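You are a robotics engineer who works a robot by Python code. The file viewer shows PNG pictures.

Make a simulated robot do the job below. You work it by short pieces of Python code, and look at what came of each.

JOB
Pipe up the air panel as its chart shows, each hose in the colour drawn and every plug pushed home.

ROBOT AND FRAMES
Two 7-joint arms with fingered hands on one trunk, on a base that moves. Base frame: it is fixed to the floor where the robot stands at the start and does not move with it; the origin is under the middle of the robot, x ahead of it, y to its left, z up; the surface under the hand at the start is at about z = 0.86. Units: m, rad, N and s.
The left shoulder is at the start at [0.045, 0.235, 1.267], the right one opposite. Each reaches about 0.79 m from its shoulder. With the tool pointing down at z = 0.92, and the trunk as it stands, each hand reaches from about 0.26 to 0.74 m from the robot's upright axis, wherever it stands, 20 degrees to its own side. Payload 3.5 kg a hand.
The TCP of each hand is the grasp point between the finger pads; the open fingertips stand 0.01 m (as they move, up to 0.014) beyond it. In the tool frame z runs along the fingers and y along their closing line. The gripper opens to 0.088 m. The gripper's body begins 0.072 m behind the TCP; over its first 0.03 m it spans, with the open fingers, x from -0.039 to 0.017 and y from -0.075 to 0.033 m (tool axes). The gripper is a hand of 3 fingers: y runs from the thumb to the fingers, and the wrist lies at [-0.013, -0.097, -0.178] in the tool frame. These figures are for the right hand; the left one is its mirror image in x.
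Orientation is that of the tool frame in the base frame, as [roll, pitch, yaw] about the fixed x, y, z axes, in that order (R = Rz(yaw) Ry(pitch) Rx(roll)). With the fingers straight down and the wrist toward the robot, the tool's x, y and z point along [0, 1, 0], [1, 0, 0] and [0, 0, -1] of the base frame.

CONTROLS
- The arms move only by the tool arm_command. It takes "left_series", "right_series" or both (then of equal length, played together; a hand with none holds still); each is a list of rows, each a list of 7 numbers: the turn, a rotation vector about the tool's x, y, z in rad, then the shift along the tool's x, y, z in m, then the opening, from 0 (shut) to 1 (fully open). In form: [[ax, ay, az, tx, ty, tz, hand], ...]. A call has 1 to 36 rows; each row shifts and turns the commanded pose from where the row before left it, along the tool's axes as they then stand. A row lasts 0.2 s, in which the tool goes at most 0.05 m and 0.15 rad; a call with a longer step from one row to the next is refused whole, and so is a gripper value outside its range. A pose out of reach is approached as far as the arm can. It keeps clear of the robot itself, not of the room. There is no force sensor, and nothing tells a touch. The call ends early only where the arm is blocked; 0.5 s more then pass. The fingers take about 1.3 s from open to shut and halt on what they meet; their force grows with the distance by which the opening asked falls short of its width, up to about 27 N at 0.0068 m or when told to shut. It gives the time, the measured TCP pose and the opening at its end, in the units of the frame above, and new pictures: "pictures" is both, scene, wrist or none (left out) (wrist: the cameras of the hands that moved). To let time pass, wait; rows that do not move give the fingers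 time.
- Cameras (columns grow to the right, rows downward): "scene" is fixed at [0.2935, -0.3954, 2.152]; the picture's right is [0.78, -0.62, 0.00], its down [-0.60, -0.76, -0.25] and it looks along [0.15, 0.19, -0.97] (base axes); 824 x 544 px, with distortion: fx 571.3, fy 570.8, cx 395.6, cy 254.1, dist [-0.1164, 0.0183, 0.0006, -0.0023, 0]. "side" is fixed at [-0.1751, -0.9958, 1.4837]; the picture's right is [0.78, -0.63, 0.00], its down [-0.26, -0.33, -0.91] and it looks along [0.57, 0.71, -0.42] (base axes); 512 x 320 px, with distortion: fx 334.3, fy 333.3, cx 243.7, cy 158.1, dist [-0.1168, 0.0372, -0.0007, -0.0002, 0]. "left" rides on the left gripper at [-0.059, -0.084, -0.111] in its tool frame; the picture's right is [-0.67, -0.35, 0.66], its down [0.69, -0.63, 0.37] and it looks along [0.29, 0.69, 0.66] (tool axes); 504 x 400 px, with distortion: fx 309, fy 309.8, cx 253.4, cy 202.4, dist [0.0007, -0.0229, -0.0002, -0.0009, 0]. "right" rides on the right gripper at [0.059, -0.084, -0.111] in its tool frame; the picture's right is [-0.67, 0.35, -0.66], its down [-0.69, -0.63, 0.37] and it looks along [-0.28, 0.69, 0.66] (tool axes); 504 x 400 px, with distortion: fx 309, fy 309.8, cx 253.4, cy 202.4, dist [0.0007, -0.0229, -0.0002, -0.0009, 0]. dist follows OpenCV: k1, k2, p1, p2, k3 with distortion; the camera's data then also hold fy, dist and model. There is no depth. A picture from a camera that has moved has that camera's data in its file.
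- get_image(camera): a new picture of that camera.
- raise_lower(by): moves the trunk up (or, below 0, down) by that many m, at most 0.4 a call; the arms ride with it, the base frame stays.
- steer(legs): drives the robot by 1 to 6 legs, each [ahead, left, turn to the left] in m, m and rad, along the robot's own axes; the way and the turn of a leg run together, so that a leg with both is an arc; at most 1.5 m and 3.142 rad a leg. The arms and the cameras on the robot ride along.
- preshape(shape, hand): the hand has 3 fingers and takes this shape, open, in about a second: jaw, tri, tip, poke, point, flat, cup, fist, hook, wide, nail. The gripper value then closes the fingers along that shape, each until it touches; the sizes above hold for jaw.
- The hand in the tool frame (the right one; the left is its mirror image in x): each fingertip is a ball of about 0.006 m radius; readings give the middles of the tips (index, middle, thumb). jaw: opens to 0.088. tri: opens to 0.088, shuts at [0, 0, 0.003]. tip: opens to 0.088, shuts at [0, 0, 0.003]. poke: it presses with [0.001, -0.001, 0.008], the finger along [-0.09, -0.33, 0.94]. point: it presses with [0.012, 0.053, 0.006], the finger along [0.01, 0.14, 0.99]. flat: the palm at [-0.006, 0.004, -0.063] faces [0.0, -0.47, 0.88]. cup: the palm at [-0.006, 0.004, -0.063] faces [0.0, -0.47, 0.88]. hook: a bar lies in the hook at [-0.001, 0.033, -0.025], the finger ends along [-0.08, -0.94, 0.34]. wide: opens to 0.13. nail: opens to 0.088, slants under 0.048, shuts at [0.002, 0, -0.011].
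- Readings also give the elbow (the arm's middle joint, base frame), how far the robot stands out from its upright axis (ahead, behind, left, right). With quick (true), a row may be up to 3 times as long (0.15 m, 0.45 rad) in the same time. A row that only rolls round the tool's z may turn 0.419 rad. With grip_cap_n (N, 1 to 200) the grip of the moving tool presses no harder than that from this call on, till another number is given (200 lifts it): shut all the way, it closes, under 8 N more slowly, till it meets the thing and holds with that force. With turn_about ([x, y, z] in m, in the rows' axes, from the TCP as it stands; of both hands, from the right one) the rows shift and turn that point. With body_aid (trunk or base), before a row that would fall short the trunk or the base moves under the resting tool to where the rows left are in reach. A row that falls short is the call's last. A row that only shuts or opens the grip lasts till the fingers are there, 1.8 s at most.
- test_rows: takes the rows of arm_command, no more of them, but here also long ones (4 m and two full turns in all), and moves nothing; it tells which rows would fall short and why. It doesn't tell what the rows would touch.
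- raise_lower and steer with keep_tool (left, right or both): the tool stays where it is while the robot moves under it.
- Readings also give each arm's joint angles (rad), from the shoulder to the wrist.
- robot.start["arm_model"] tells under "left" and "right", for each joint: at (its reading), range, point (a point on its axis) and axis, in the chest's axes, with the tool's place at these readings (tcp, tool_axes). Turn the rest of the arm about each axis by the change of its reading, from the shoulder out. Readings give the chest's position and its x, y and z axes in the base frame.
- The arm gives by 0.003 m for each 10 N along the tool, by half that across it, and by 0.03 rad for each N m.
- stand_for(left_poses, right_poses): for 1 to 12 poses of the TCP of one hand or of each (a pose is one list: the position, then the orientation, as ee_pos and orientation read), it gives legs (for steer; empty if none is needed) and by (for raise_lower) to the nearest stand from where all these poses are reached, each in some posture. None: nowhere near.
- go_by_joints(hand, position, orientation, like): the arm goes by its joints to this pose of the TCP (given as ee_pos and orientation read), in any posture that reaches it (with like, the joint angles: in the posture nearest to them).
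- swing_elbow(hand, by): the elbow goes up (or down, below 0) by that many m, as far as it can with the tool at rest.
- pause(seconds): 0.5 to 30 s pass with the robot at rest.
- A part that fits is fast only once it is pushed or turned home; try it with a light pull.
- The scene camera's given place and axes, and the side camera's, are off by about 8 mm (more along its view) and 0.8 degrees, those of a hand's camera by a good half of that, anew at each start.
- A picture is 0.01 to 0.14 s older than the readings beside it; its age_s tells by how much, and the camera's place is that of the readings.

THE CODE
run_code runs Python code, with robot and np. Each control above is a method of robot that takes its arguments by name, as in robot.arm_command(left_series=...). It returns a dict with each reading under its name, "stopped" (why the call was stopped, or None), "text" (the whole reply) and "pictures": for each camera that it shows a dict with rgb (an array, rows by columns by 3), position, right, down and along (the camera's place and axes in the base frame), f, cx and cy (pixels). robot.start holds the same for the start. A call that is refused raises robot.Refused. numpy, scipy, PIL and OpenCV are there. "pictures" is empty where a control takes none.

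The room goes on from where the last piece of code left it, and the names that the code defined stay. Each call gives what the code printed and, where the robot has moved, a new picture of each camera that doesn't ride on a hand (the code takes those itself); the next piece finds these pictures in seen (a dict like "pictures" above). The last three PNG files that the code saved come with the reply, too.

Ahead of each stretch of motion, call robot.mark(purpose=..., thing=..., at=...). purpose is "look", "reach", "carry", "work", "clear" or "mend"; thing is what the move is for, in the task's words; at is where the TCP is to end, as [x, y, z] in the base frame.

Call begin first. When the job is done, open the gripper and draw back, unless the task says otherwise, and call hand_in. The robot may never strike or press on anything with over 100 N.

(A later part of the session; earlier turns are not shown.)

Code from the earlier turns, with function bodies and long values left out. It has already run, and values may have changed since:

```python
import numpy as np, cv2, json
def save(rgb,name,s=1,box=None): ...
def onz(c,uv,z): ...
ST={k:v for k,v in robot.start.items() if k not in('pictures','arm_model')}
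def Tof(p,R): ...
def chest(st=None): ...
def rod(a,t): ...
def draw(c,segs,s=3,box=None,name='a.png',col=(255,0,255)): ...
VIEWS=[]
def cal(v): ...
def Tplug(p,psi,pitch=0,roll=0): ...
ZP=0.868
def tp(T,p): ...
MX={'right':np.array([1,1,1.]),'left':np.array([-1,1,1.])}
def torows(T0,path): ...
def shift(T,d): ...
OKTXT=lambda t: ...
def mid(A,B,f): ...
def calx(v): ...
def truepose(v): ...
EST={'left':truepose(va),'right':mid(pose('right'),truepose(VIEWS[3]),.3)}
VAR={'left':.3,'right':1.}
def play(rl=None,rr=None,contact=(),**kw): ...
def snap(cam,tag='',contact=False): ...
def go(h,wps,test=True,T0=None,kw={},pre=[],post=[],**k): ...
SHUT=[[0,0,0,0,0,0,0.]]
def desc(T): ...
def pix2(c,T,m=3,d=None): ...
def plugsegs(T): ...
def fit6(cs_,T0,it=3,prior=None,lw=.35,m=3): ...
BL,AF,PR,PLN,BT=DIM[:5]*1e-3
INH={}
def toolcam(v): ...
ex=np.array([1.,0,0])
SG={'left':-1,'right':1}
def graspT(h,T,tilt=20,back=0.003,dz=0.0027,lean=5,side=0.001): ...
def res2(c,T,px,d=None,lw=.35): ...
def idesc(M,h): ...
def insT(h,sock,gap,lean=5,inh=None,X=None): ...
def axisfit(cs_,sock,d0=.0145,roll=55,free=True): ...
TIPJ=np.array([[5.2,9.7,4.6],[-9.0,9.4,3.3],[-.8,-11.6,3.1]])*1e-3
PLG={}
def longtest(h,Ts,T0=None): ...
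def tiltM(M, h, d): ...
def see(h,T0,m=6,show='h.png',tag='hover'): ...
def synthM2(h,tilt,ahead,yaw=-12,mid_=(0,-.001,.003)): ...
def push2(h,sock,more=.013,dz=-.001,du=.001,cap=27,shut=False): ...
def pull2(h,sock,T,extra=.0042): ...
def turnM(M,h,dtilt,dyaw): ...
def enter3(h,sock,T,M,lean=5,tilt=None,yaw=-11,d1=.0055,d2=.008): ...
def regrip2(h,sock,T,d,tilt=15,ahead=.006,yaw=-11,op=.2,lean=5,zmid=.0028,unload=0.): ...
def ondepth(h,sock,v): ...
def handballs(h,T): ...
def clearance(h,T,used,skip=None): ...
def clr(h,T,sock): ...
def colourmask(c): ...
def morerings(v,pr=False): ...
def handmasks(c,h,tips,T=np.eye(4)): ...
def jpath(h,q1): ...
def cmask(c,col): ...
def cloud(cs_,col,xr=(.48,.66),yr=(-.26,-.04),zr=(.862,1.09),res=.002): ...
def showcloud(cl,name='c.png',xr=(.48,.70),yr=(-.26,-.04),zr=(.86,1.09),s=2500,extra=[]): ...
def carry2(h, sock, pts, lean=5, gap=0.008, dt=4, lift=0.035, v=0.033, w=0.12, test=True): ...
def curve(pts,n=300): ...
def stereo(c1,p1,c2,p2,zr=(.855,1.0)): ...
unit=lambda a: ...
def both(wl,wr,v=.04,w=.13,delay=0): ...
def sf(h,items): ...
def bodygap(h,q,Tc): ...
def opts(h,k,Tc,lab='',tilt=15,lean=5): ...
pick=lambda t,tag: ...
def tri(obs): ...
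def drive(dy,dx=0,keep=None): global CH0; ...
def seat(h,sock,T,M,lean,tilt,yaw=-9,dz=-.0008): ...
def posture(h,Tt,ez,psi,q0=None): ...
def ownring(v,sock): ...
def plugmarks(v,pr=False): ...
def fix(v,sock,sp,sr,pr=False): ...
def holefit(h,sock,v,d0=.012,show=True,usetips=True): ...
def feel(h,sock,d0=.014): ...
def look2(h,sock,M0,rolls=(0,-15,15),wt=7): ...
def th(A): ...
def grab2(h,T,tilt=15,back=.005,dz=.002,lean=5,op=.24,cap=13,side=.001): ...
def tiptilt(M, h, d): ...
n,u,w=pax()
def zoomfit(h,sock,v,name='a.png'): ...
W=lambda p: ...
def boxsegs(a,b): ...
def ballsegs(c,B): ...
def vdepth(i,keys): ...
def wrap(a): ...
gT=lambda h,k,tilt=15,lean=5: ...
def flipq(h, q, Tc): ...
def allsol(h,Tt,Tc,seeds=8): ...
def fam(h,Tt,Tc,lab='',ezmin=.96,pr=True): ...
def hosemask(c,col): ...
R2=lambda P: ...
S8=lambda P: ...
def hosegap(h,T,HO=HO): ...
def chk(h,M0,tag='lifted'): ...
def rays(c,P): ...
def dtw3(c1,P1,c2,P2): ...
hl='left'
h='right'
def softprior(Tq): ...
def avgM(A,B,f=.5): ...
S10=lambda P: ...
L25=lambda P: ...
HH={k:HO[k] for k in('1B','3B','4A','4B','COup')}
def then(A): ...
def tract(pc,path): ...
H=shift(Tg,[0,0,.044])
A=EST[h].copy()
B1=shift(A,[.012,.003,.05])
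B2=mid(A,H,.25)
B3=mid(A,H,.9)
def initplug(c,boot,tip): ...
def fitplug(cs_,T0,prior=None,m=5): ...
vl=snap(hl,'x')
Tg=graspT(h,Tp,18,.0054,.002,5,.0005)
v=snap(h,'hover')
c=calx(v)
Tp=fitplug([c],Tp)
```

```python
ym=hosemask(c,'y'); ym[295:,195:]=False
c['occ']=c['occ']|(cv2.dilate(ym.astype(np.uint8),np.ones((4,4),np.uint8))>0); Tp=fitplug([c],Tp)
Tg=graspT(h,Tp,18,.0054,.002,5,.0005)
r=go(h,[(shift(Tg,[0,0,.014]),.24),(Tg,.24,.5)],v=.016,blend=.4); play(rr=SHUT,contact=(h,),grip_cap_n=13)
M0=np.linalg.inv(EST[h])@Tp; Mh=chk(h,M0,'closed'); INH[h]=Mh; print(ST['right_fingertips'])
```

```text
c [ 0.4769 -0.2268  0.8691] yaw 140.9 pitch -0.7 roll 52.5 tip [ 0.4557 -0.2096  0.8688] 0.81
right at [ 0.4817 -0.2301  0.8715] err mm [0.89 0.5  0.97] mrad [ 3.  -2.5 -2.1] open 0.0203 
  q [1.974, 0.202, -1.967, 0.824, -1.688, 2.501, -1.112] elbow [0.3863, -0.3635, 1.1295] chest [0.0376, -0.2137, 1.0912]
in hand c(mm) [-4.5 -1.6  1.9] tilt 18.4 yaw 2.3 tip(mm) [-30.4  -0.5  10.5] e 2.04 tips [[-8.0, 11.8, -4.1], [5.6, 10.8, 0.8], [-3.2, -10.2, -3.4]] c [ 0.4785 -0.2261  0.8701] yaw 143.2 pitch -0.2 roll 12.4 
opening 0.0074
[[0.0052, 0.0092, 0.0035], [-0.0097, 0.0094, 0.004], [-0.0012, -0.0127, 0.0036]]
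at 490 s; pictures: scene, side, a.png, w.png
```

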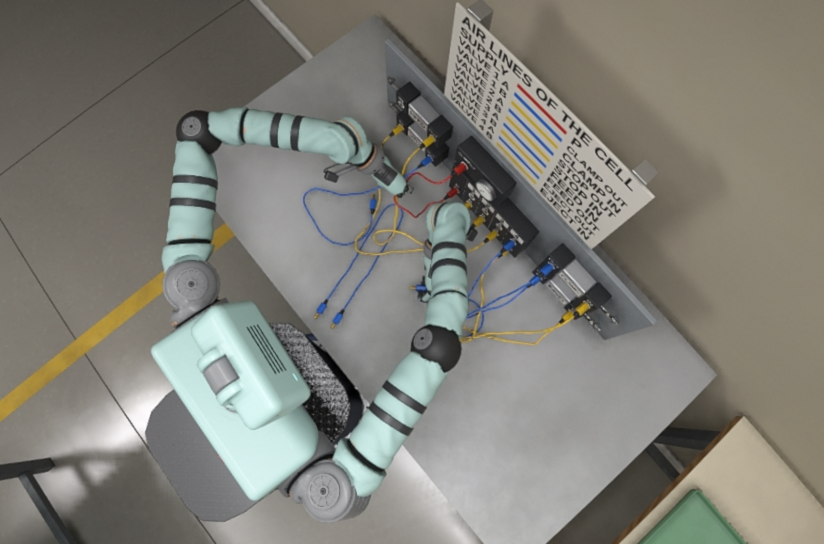

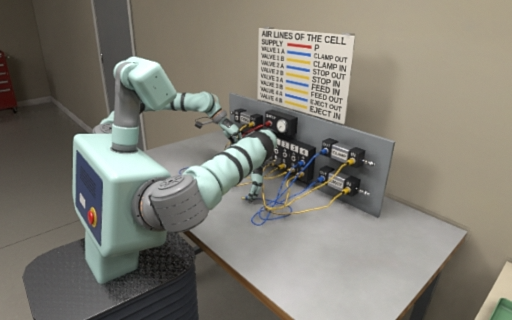

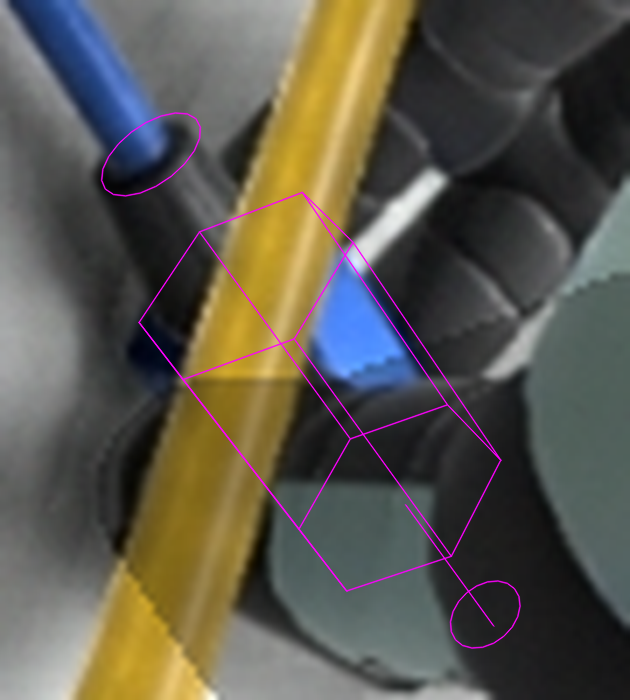

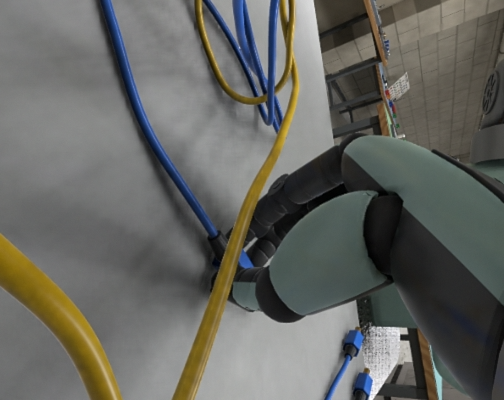

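```python
sock='1A'; INH[h]=avgM(M0,Mh); print(idesc(INH[h],h))
pts=[(.1,np.array([.46,-.205,.915]),.9),(.45,np.array([.455,-.175,.965]),1),(.85,np.array([.52,-.168,.99]),.9),(1,lambda p:p+[-.05,-.006,.008],.7)]
def handgap(Tr): 
    Bl=handballs('left',EST['left']); return min(np.linalg.norm(p-q)-r-s for p,r in handballs('right',Tr) for q,s in Bl)
Mx=carry2(h,sock,pts,lean=6,dt=1,lift=.015,gap=.009,test='show'); Ti=insT(h,sock,.009,6,Mx); A=shift(EST[h],[0,0,.015])
for f,p,sp in pts:
    B=mid(A,Ti,f); B[:3,3]=p(Ti[:3,3]) if callable(p) else p; print('%.3f'%handgap(B),end=' ')
print('%.3f'%handgap(Ti))
Mx=carry2(h,sock,pts,lean=6,dt=1,lift=.015,gap=.009)
v,T,M=look2(h,sock,INH[h]); print(ST['right_opening'])
```

```text
c(mm) [-4.6 -1.   2.6] tilt 18.6 yaw 1.1 tip(mm) [-30.5  -0.5  11.3]
clear: [['gauge', '83'], ['gauge', '124'], ['plugs', '60'], ['gauge', '25']]
0.061 0.110 0.068 0.043 0.058
clear: [['gauge', '83'], ['gauge', '124'], ['plugs', '60'], ['gauge', '25']]
right at [ 0.6368 -0.146   0.9696] err mm [-0.12  1.19 -0.4 ] mrad [0.6 2.9 3.5] open 0.0065 
  q [1.794, 0.572, -1.299, 1.148, -1.489, 0.944, 2.061] elbow [0.3976, -0.48, 1.1244] chest [0.0383, -0.2142, 1.0906]
loc right ['1A', '2B', 'SI', '1B'] tcp shift mm [-0.43  0.28  0.09] rot [0.4 0.2 0.9] max px 1.30
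in hand c(mm) [-2.2 -1.9  5.2] tilt 31.4 yaw 2.5 tip(mm) [-25.5  -0.7  19.4] e 0.89 tips [[-6.5, 12.1, -1.5], [5.6, 9.1, 6.8], [-2.5, -10.2, -0.2]] c [ 0.6414 -0.1481  0.9652] yaw 4.5 pitch -11.7 roll 51.0 
1A: tip depth -10.8 right -1.7 up -9.2 mm | axis right -2.9 up -11.6 deg
0.0065
at 497 s; pictures: scene, side, a.png, w.png
```

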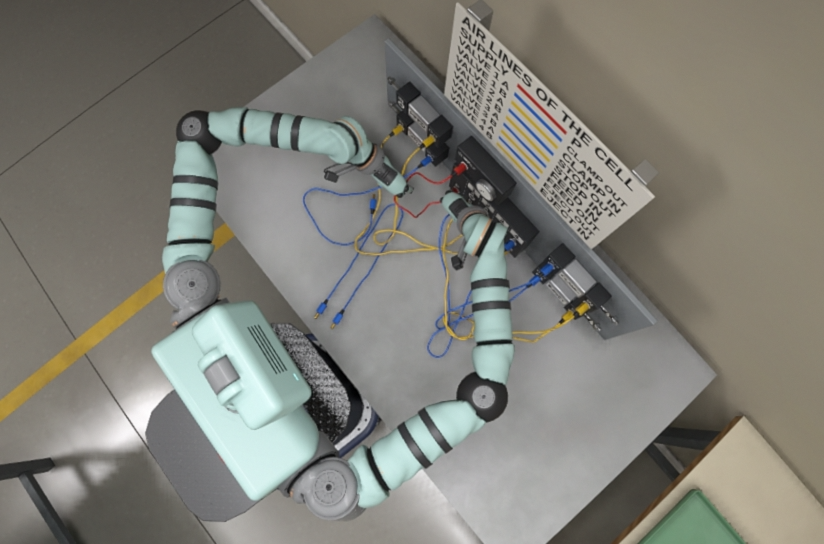

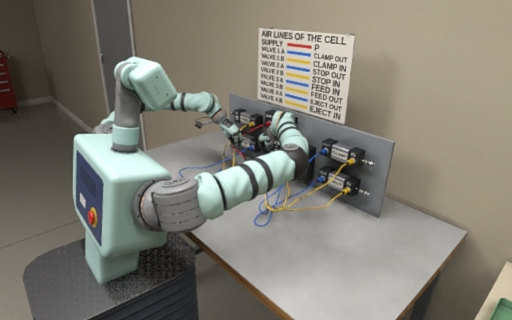

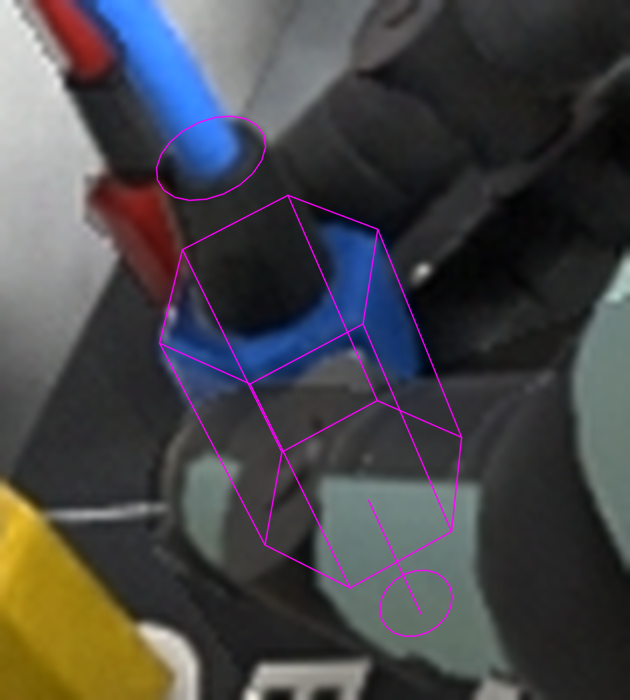

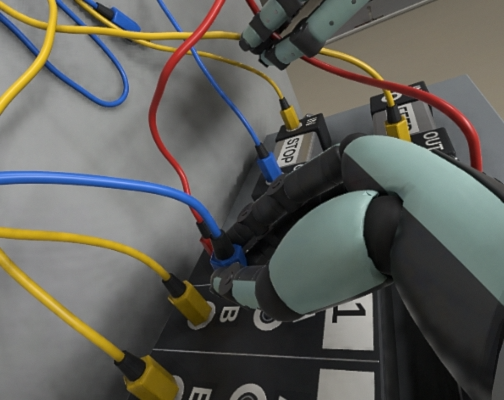

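```python
INH[h]=M; EST[h]=T; VAR[h]=.1
Ti=insT(h,sock,.0045,5,tiltM(M,h,1)); print(clr(h,Ti,sock),'|',clr(h,insT(h,sock,-.0105,5,tiltM(M,h,1)),sock)); t=longtest(h,[Ti,insT(h,sock,-.012,5,turnM(M,h,1,-3))]); print(t); assert OKTXT(t)
go(h,[(Ti,0)],v=.012,w=.1)
v,T,M=look2(h,sock,M); print(ST['right_opening'])
```

```text
valves 29 plugs 32 gauge 38 | valves 14 gauge 24 plugs 25
every row is in reach
right at [ 0.6415 -0.1459  0.9743] err mm [-0.55  0.36  1.91] mrad [ 2.8 -4.9  0.6] open 0.0065 
  q [1.824, 0.642, -1.395, 1.358, -1.766, 0.71, 2.403] elbow [0.3946, -0.4972, 1.1368] chest [0.0382, -0.2143, 1.0906]
loc right ['1A', 'SO', '2B', 'SI', '1B'] tcp shift mm [0.05 0.28 0.96] rot [ 1.6 -0.7  0.8] max px 0.91
in hand c(mm) [-2.8 -1.9  5.4] tilt 29.5 yaw 1.0 tip(mm) [-26.5  -1.4  18.8] e 0.89 tips [[-7.4, 11.9, -1.8], [5.0, 9.5, 6.2], [-2.7, -10.2, -0.0]] c [ 0.6471 -0.1479  0.9695] yaw -0.1 pitch 2.8 roll 50.5 
1A: tip depth -4.1 right 0.5 up 2.9 mm | axis right 1.7 up 2.9 deg
0.0065
at 499 s; pictures: scene, side, a.png, w.png
```

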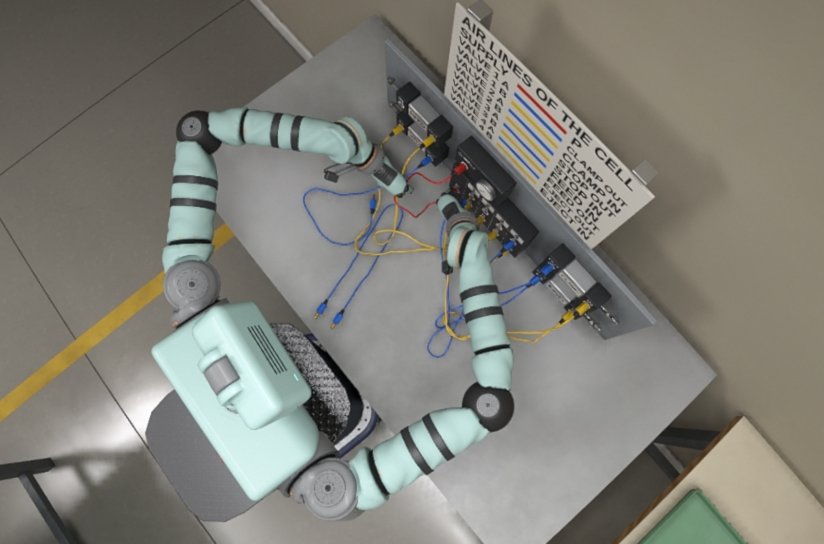

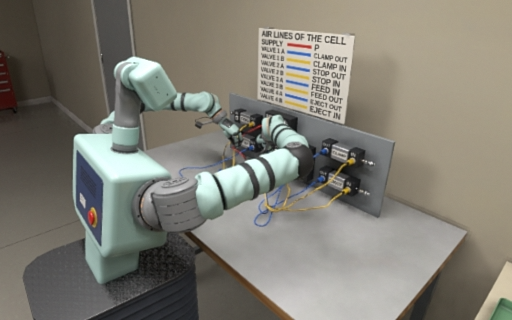

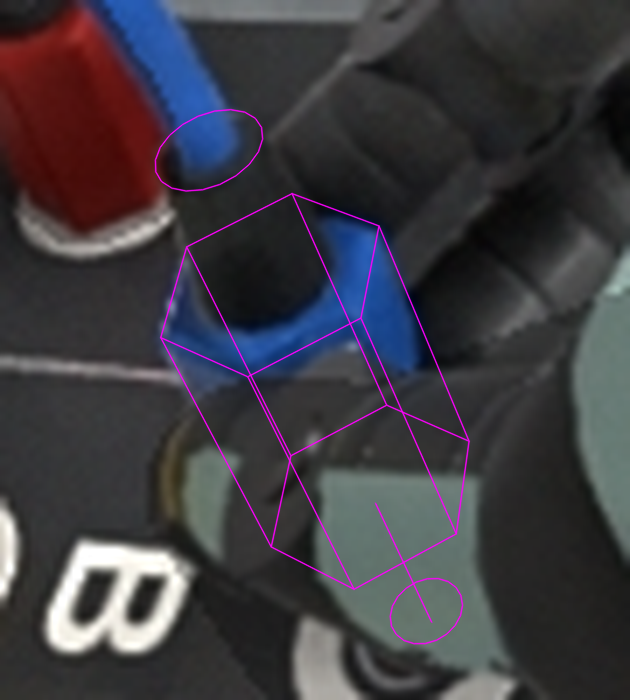

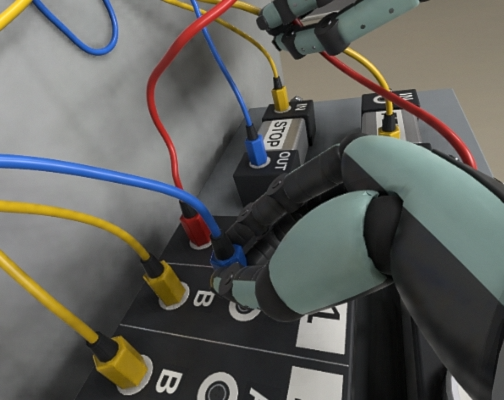

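```python
Ma=avgM(INH[h],M); print(idesc(Ma,h))
v,T,M,d=enter3(h,sock,T,Ma,lean=5,tilt=None,yaw=-1,d1=.007,d2=.0105); print(ST['right_opening']); d1=ondepth(h,sock,v); save(v['rgb'],'w.png')
Ms=synthM2(h,29,.0058,-10,(0,-.001,.0012)); print(clr(h,insT(h,sock,-.008,5,Ms),sock),'|',clr(h,insT(h,sock,-.0175,5,Ms),sock))
```

```text
c(mm) [-2.5 -1.9  5.3] tilt 30.5 yaw 1.8 tip(mm) [-26.   -1.1  19.1]
aim c(mm) [-2.5 -2.1  5.3] tilt 30.5 yaw -1.0 tip(mm) [-26.   -2.5  19.1]
loc right ['2A', 'SO', '2B', 'SI', '1B'] tcp shift mm [-0.1   0.34  1.1 ] rot [ 1.3 -0.7  0.4] max px 0.98
hand vs command: depth -2.3 right 0.4 up 1.4 mm [ 2.4 -1.9 -3.9]
1A in bore: depth 8.0 axis right 0.3 up -0.8 deg | centre right -0.2 up 0.7 mm | e 0.95
c(mm) [-1.9 -1.5  5.8] tilt 31.3 yaw -1.1 tip(mm) [-25.3  -2.   20. ] | tips (along,right,up) [[-5.9, -11.1, 1.1], [4.4, -8.6, 6.3], [-2.9, 10.0, 1.0]] TCP to face 24.0
0.0067
1A depth on axis 22.34
gauge 18 valves 19 plugs 29 | gauge 9 valves 10 supply 21
at 500 s; pictures: scene, side, a.png, w.png
```

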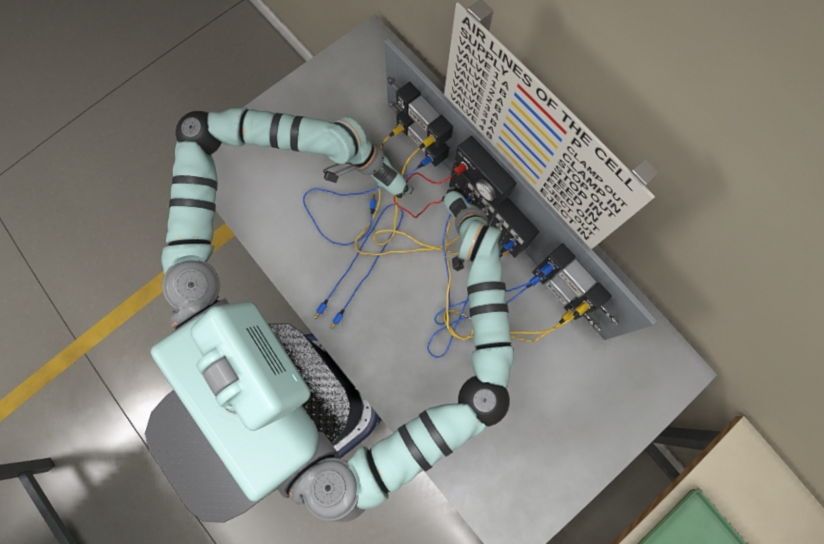

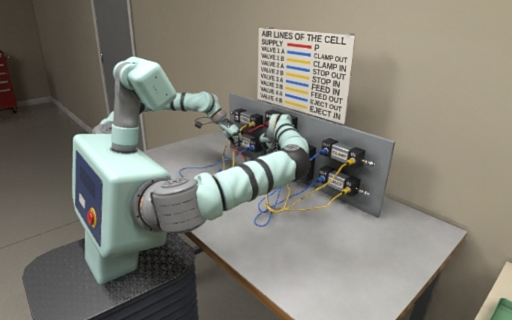

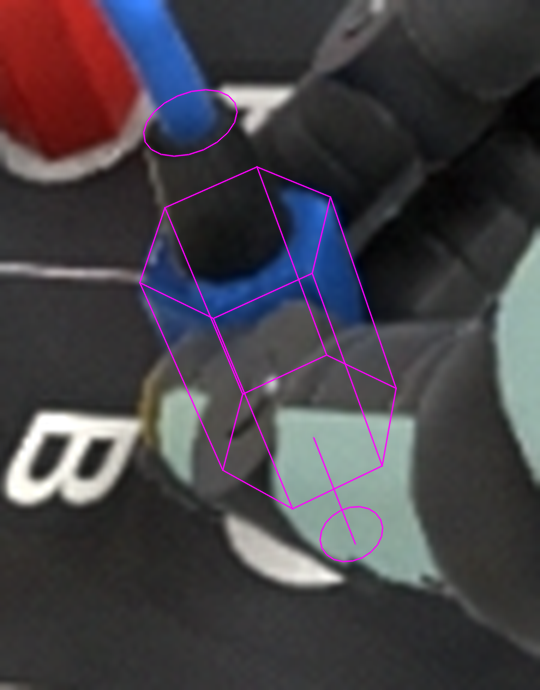

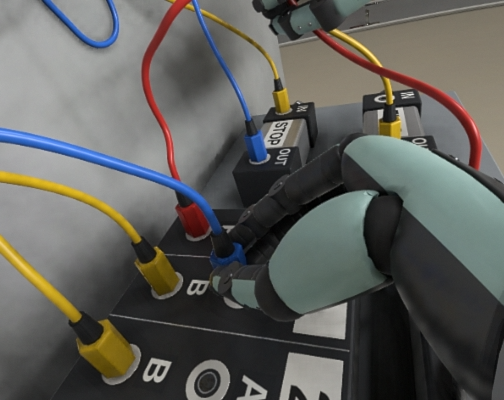

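```python
def ondepth(h,sock,v,d0=None):
    cc=calx(v); cc['occ'],cc['nolum']=handmasks(toolcam(v),h,v['tipsread']); d=axisfit([cc],sock,d0=.0145 if d0 is None else d0,roll=0)[0]; print(sock,'depth on axis %.2f'%d); return d
v,T,M,d=regrip2(h,sock,T,.0086,tilt=29,ahead=.0055,yaw=-10,op=.25,lean=5,zmid=.0008,unload=.0005); d1=ondepth(h,sock,v,.009); save(v['rgb'],'w.png')
```

```text
loc right ['2B', 'P', '1B'] tcp shift mm [0.11 0.38 0.77] rot [-0.2 -0.7  0.9] max px 0.70
hand vs command: depth -0.9 right 0.8 up 0.2 mm [-5.7 -3.1 -2.6]
1A in bore: depth 9.4 axis right 0.5 up -0.2 deg | centre right -0.2 up 0.2 mm | e 0.86
c(mm) [-6.3 -1.2  4.4] tilt 29.4 yaw -10.3 tip(mm) [-29.8  -6.2  17.6] | tips (along,right,up) [[-13.3, -16.8, -4.1], [0.2, -17.6, 3.2], [-3.1, 17.3, -3.2]] TCP to face 25.7
wanted c(mm) [-4.7 -2.   3.4] tilt 29.0 yaw -10.0 tip(mm) [-28.3  -6.7  16.5]
1A depth on axis 9.34
at 503 s; pictures: scene, side, a.png, w.png
```

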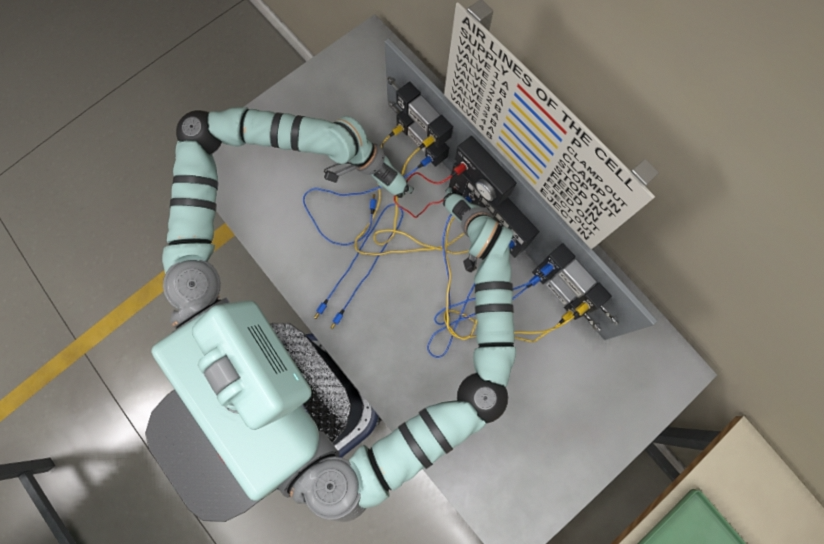

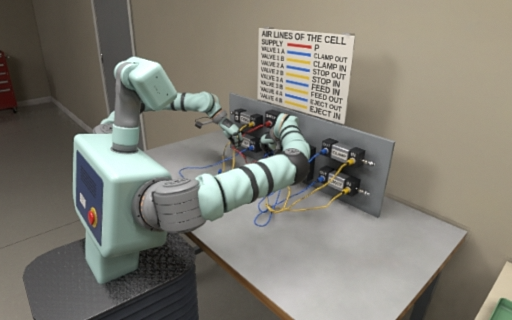

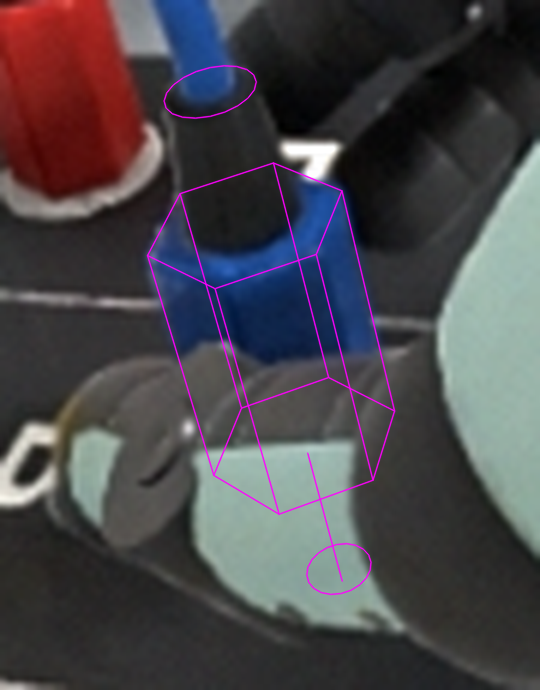

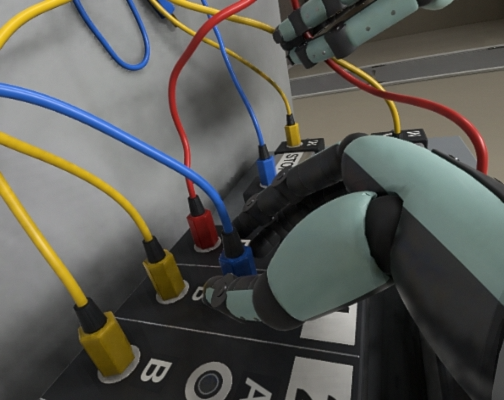

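```python
EST[h]=T; VAR[h]=.1
v,T,M,d=push2(h,sock,more=.0118,dz=-.0012,du=.0005,shut=True); dd=ondepth(h,sock,v)
if dd>13.7 and d>.0135:
    v,T,M,d=pull2(h,sock,T,extra=.0038); dd=ondepth(h,sock,v)
zoomfit(h,sock,v)
```

```text
loc right ['2A', '2B', 'P', 'SI', '1B'] tcp shift mm [-0.53  0.51  0.38] rot [0.7 0.6 0.2] max px 0.99
hand vs command: depth -5.9 right -1.0 up 0.4 mm [-2.2  4.   5.5]
1A in bore: depth 19.3 axis right -2.2 up -1.0 deg | centre right 0.1 up -1.1 mm | e 0.84
c(mm) [-9.5 -2.8  6.6] tilt 30.1 yaw -8.1 tip(mm) [-32.9  -6.6  20.1] | tips (along,right,up) [[-16.0, -9.6, -3.3], [-4.8, -10.8, 4.8], [-13.9, 7.3, -3.6]] TCP to face 19.8
1A depth on axis 19.07
loc right ['2A', '2B', 'P', 'SI', '1B'] tcp shift mm [-0.08 -0.19  1.26] rot [ 0.4 -0.2  0.7] max px 1.07
hand vs command: depth 1.6 right 0.3 up -0.7 mm [-1.2 -0.7 -2.3]
1A in bore: depth 8.4 axis right -1.0 up -3.8 deg | centre right 0.6 up 1.4 mm | e 0.66
c(mm) [-3.1 -0.8  0.4] tilt 33.2 yaw -9.0 tip(mm) [-25.7  -5.   15.2] | tips (along,right,up) [[-7.3, -9.8, -5.1], [4.2, -11.4, 1.1], [-3.8, 9.0, -6.4]] TCP to face 21.9
1A depth on axis 9.17
1A in bore: depth 8.4 axis right -1.0 up -3.8 deg | centre right 0.6 up 1.4 mm | e 0.66
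at 507 s; pictures: scene, side, a.png
```

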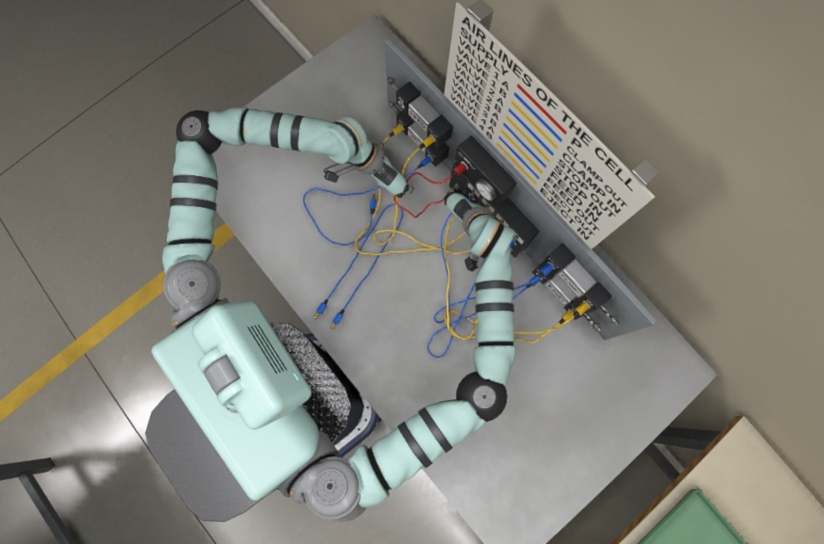

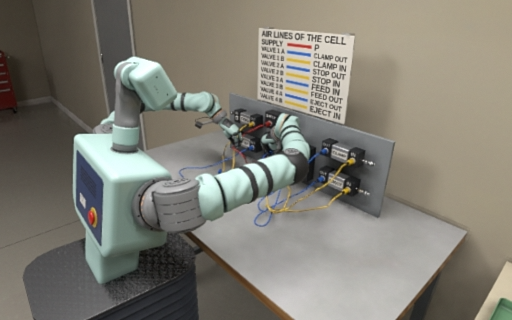

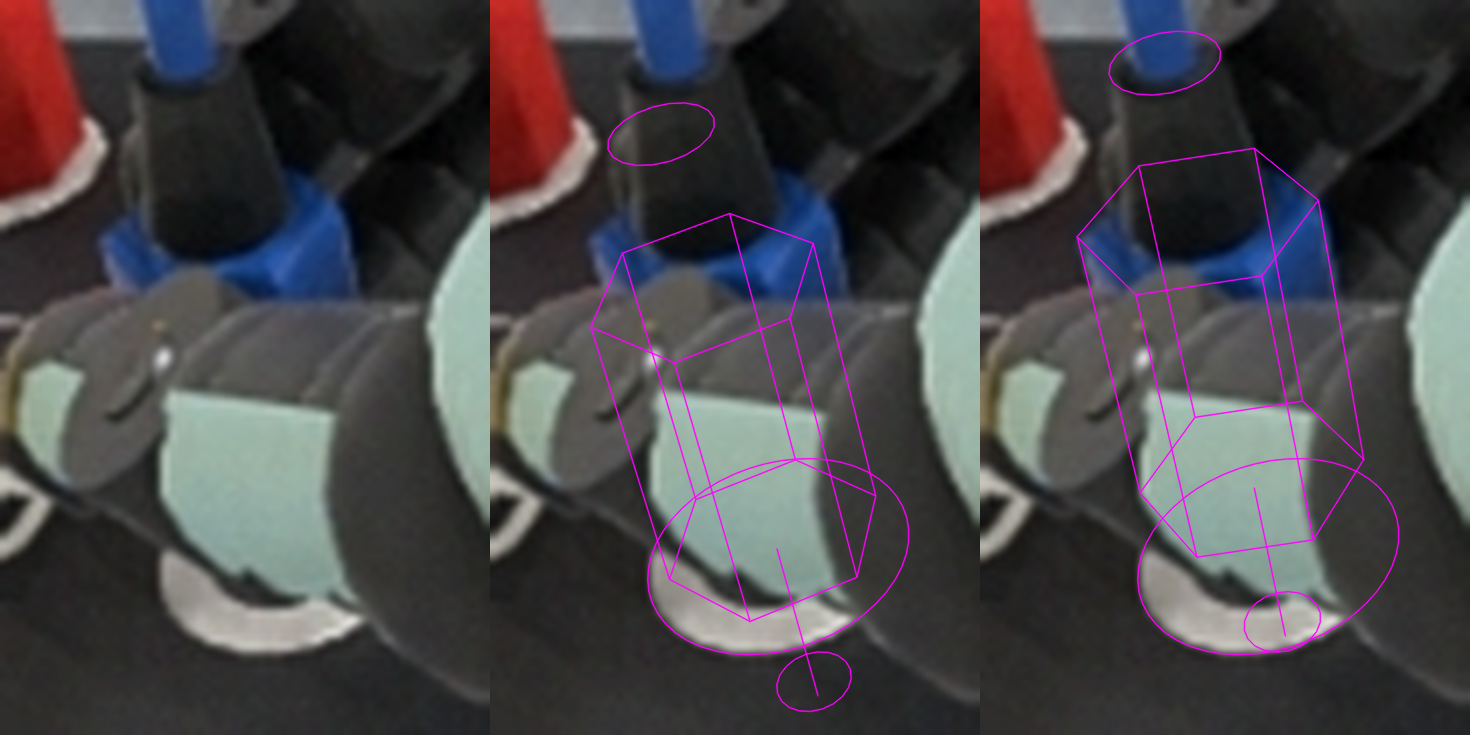

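```python
vp=[x for x in VIEWS if x['cam']=='right' and x['tag']=='1A'][-2]; Tq,dq=holefit(h,sock,vp,.010,show=False); print(idesc(np.linalg.inv(truepose(vp))@Tq,h), clr(h,truepose(vp),sock))
v,T,M,d=regrip2(h,sock,T,.009,tilt=28,ahead=.0075,yaw=-10,op=.22,lean=5,zmid=.0010,unload=0); d1=ondepth(h,sock,v,.009)
```

```text
1A in bore: depth 8.2 axis right 1.4 up -4.9 deg | centre right -0.4 up 1.5 mm | e 0.82
c(mm) [-1.3 -0.2 -0.9] tilt 33.8 yaw -11.9 tip(mm) [-23.5  -5.8  14. ] gauge 12 valves 13 supply 24
loc right ['2B', '1B'] tcp shift mm [-0.07  0.13  1.35] rot [ 0.9 -0.8  0.5] max px 0.59
hand vs command: depth 0.6 right 0.2 up 0.1 mm [2.4 1.  1.6]
1A in bore: depth 8.4 axis right -1.4 up -2.2 deg | centre right 0.5 up 0.9 mm | e 0.79
c(mm) [-5.9 -2.4  3.1] tilt 30.3 yaw -8.9 tip(mm) [-29.2  -6.6  16.7] | tips (along,right,up) [[-12.9, -17.4, -3.9], [0.7, -18.3, 3.3], [-3.7, 13.8, -4.5]] TCP to face 25.9
wanted c(mm) [-6.5 -2.3  4.5] tilt 28.0 yaw -10.0 tip(mm) [-30.3  -7.   17.1]
1A depth on axis 9.51
at 510 s; pictures: scene, side, a.png
```

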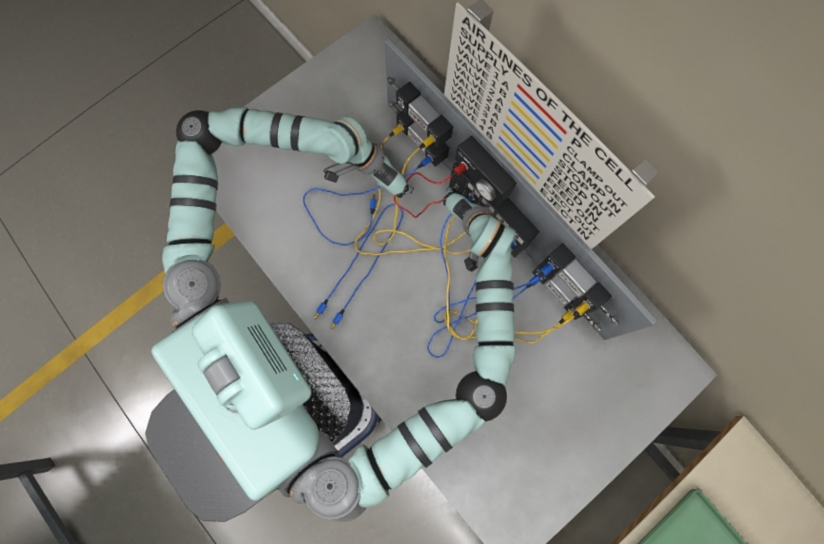

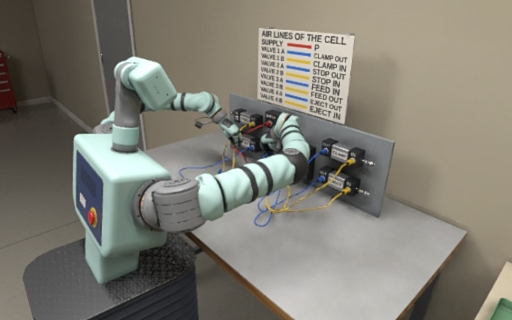

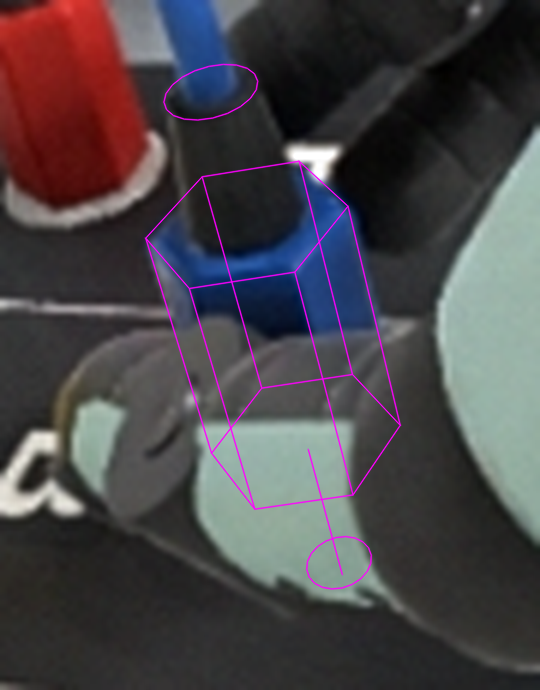

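```python
EST[h]=T; VAR[h]=.1; Tg=shift(T,w*.0019-n*.0010+u*.0008)
play(rr=torows(T,[(Tg,.22)]),contact=(h,)); play(rr=SHUT,contact=(h,),grip_cap_n=27)
v,T,M,d=feel(h,sock,.009); d1=ondepth(h,sock,v,.009); print(ST['right_opening'])
```

```text
loc right ['1A', '2B', 'P', '1B'] tcp shift mm [1.06 0.34 1.  ] rot [ 0.8 -0.9  0.4] max px 0.96
hand vs command: depth 0.3 right -0.6 up -0.9 mm [-0.9  0.5 -1. ]
1A in bore: depth 8.9 axis right -0.4 up -2.5 deg | centre right 0.5 up 0.7 mm | e 0.78
c(mm) [-6.4 -2.4  4.7] tilt 30.5 yaw -9.8 tip(mm) [-29.6  -7.1  18.4] | tips (along,right,up) [[-13.9, -10.5, -4.0], [1.4, -12.1, 3.2], [-4.1, 11.2, -2.5]] TCP to face 26.6
1A depth on axis 9.87
0.0087
at 511 s; pictures: scene, side, a.png
```

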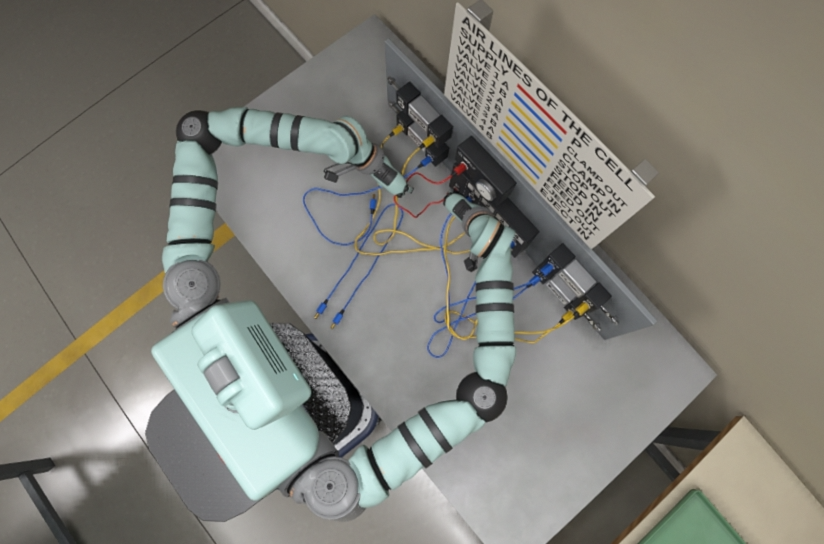

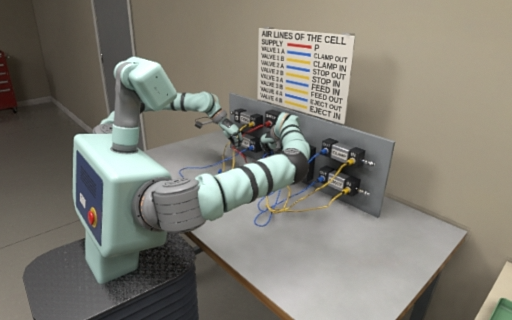

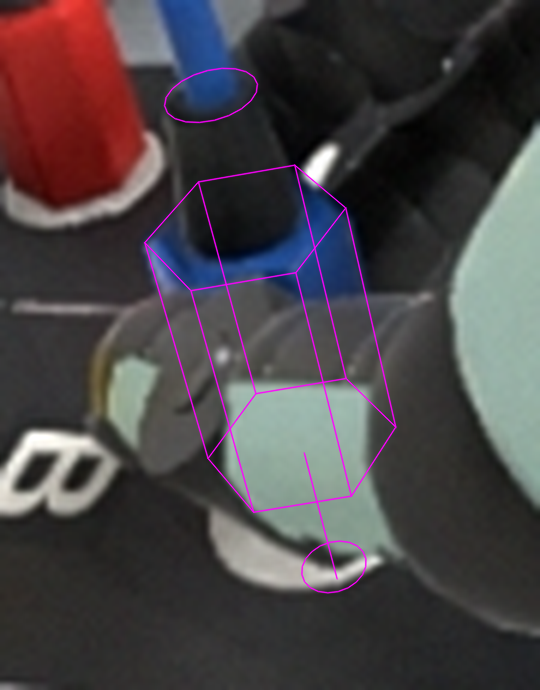

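```python
print(SG)
v,T,M,d=push2(h,sock,more=.0135,dz=-.003,du=.001)
for d0 in(.010,.0145): ondepth(h,sock,v,d0)
Tq,dq=holefit(h,sock,v,.011,show=False); zoomfit(h,sock,v); print(clr(h,T,sock))
```

```text
{'left': -1, 'right': 1}
loc right ['2A', '2B', 'P', 'SI', '1B'] tcp shift mm [-0.04 -0.64  0.98] rot [-0.7  0.2  0.3] max px 1.11
hand vs command: depth -6.4 right -1.4 up 1.2 mm [-0.6  4.2  5. ]
1A in bore: depth 8.9 axis right -0.9 up -4.7 deg | centre right 0.2 up 0.9 mm | e 0.84
c(mm) [-1.1 -0.7  0.7] tilt 32.5 yaw -9.8 tip(mm) [-23.8  -5.3  15.2] | tips (along,right,up) [[-6.1, -10.4, -4.9], [6.9, -10.1, 4.3], [-3.4, 7.9, -4.6]] TCP to face 19.7
1A depth on axis 9.46
1A depth on axis 14.96
1A in bore: depth 8.9 axis right -0.9 up -4.8 deg | centre right 0.2 up 0.9 mm | e 0.83
1A in bore: depth 8.9 axis right -0.9 up -4.7 deg | centre right 0.2 up 0.9 mm | e 0.84
gauge 10 valves 13 supply 22
at 513 s; pictures: scene, side, a.png
```

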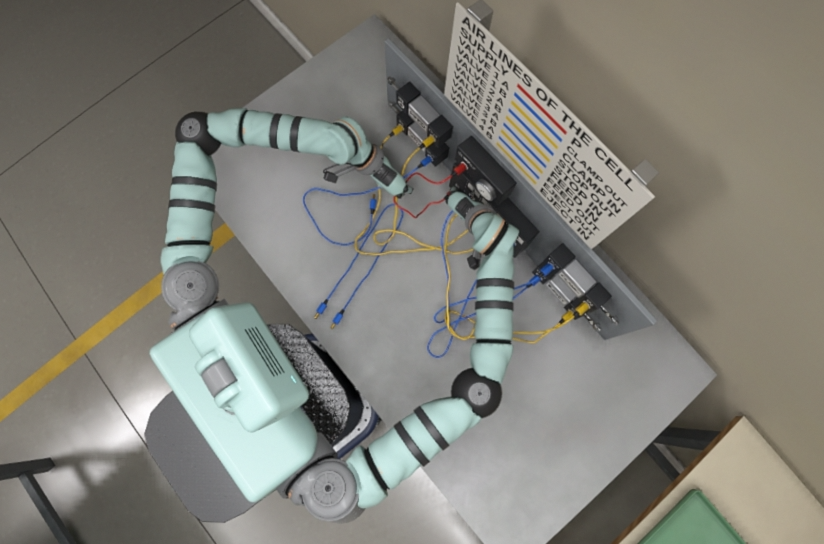

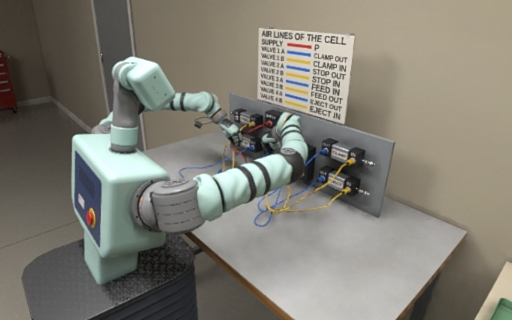

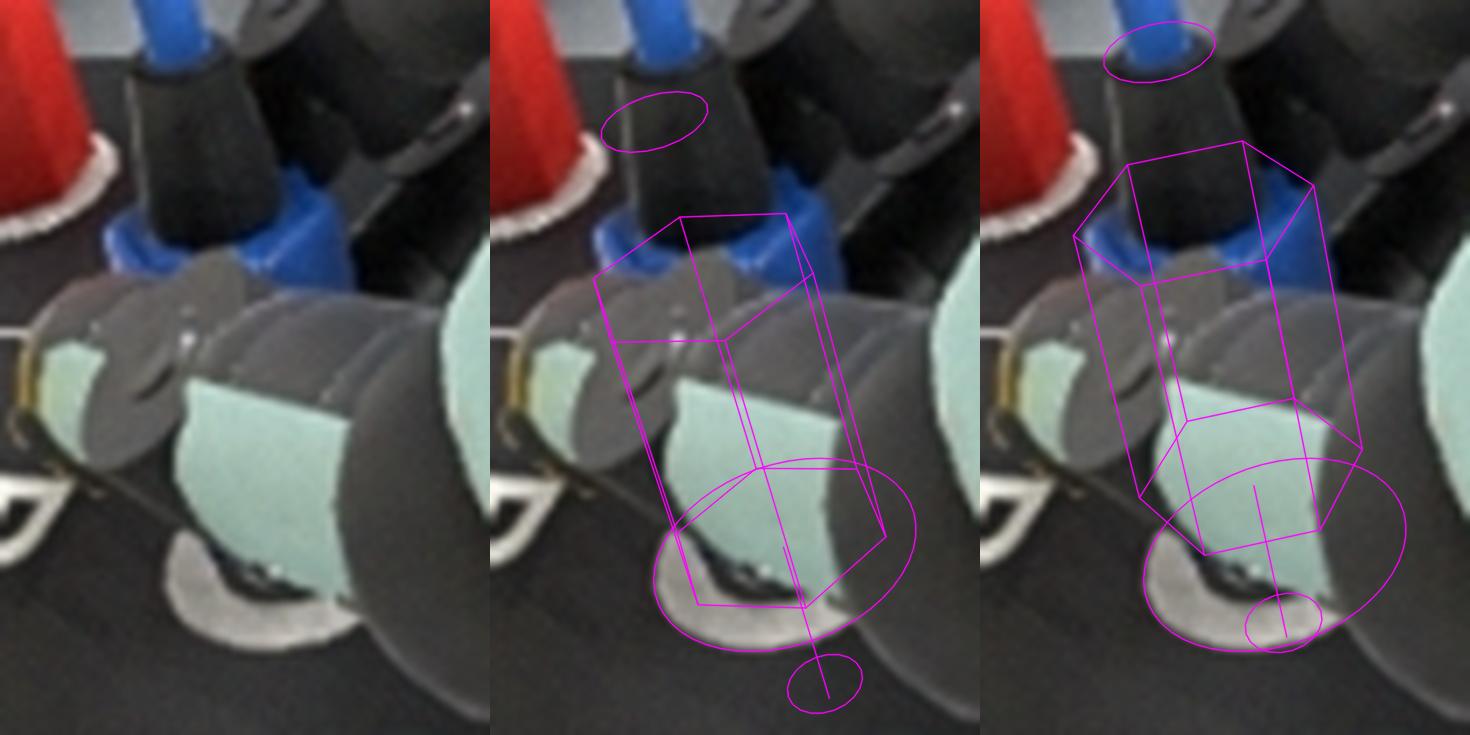

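```python
for tl,yw,ln in((24,-4,3),(22,-2,3),(22,-4,3),(20,0,3)):
    Ms=synthM2(h,tl,.007,yw,(0,-.001,.0028)); Tg=insT(h,sock,-.009,ln,Ms); Tq=Tg@Ms
    print(tl,yw,[np.round((tp(Tg,p)-Tq[:3,3])@np.array([n,u,w]).T*1e3,1).tolist() for p in TIPJ*MX[h]],clr(h,insT(h,sock,-.0175,ln,Ms),sock))
v,T,M,d=regrip2(h,sock,T,.009,tilt=22,ahead=.007,yaw=-2,op=.22,lean=3,zmid=.0028,unload=0.0005); d1=ondepth(h,sock,v,.009)
```

```text
24 -4 [[-11.8, -10.6, -3.2], [0.7, -10.8, 3.8], [-5.4, 10.5, -0.5]] gauge 6 valves 9 supply 18
22 -2 [[-11.5, -10.7, -3.1], [1.2, -10.5, 3.5], [-5.8, 10.6, -0.5]] gauge 4 valves 8 supply 15
22 -4 [[-11.9, -10.6, -3.1], [0.8, -10.8, 3.5], [-5.4, 10.5, -0.5]] gauge 3 valves 8 supply 15
20 0 [[-11.3, -10.9, -2.9], [1.6, -10.2, 3.1], [-6.1, 10.6, -0.6]] gauge 1 valves 6 supply 13
loc right ['2B', 'SI', '1B'] tcp shift mm [-0.02  0.58  0.71] rot [ 0.2 -0.5  0.2] max px 0.72
hand vs command: depth 0.1 right -0.7 up 0.1 mm [-2.1 -2.6 -0.8]
1A in bore: depth 10.4 axis right 0.5 up -0.6 deg | centre right -0.8 up 0.6 mm | e 0.83
c(mm) [-7.9 -1.2  5.5] tilt 22.7 yaw -2.5 tip(mm) [-33.1  -2.3  16. ] | tips (along,right,up) [[-13.5, -17.0, -2.5], [-1.1, -15.2, 3.3], [-7.8, 16.0, -0.6]] TCP to face 26.3
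wanted c(mm) [-6.5 -1.2  5.4] tilt 22.0 yaw -2.0 tip(mm) [-31.8  -2.2  15.7]
1A depth on axis 10.23
at 516 s; pictures: scene, side, a.png
```

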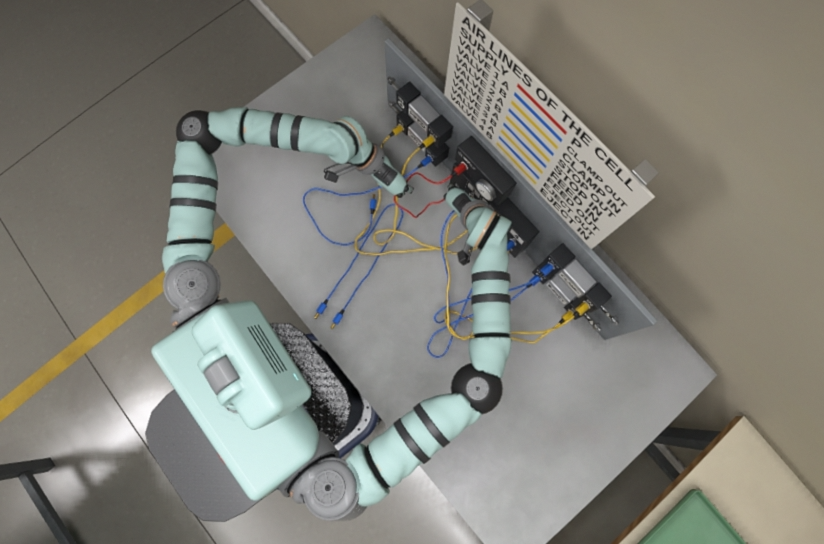

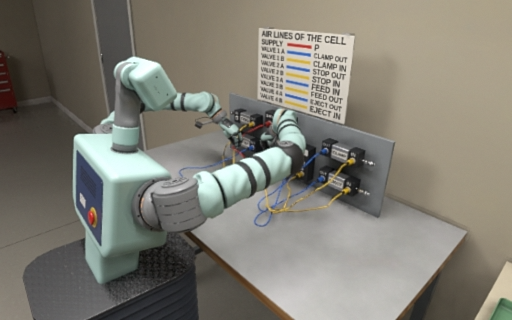

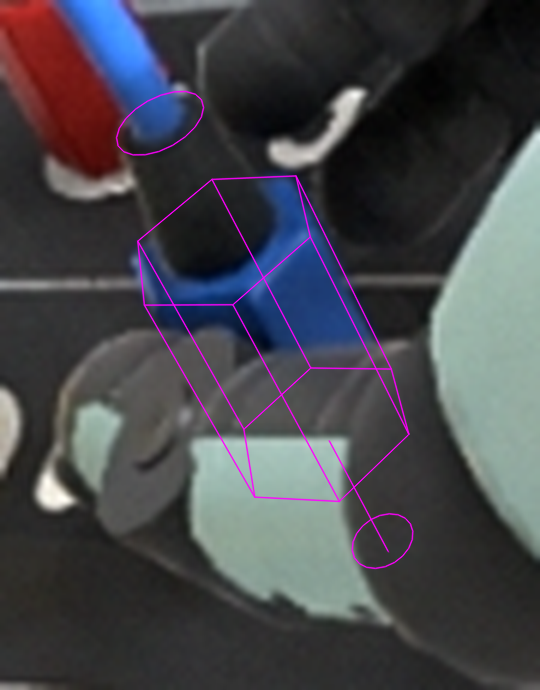

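```python
EST[h]=T; VAR[h]=.1; Tg=shift(T,w*.0008+n*.0003)
play(rr=torows(T,[(Tg,.22)]),contact=(h,))
v,T,M,d=push2(h,sock,more=.012,dz=-.0012,du=0.,shut=True)
for d0 in(.010,.0145): ondepth(h,sock,v,d0)
Tq,dq=holefit(h,sock,v,.011,show=False); zoomfit(h,sock,v); print(clr(h,T,sock))
```

```text
loc right ['2B', 'SI', '1B'] tcp shift mm [-0.5   0.95  0.58] rot [0.3 0.  0.5] max px 0.90
hand vs command: depth -10.4 right -0.0 up 1.3 mm [ 3.1 11.5  5.4]
1A in bore: depth 9.3 axis right 1.4 up -4.0 deg | centre right -0.3 up 1.3 mm | e 0.84
c(mm) [-5.1 -1.6  4.4] tilt 25.4 yaw -3.9 tip(mm) [-29.8  -3.4  16.1] | tips (along,right,up) [[-11.6, -10.0, -2.5], [1.6, -10.5, 3.1], [-6.7, 9.6, -0.5]] TCP to face 24.4
1A depth on axis 9.86
1A depth on axis 14.84
1A in bore: depth 9.3 axis right 1.5 up -3.8 deg | centre right -0.4 up 1.3 mm | e 0.84
1A in bore: depth 9.3 axis right 1.5 up -3.9 deg | centre right -0.4 up 1.3 mm | e 0.84
gauge 9 valves 14 plugs 20
at 519 s; pictures: scene, side, a.png
```

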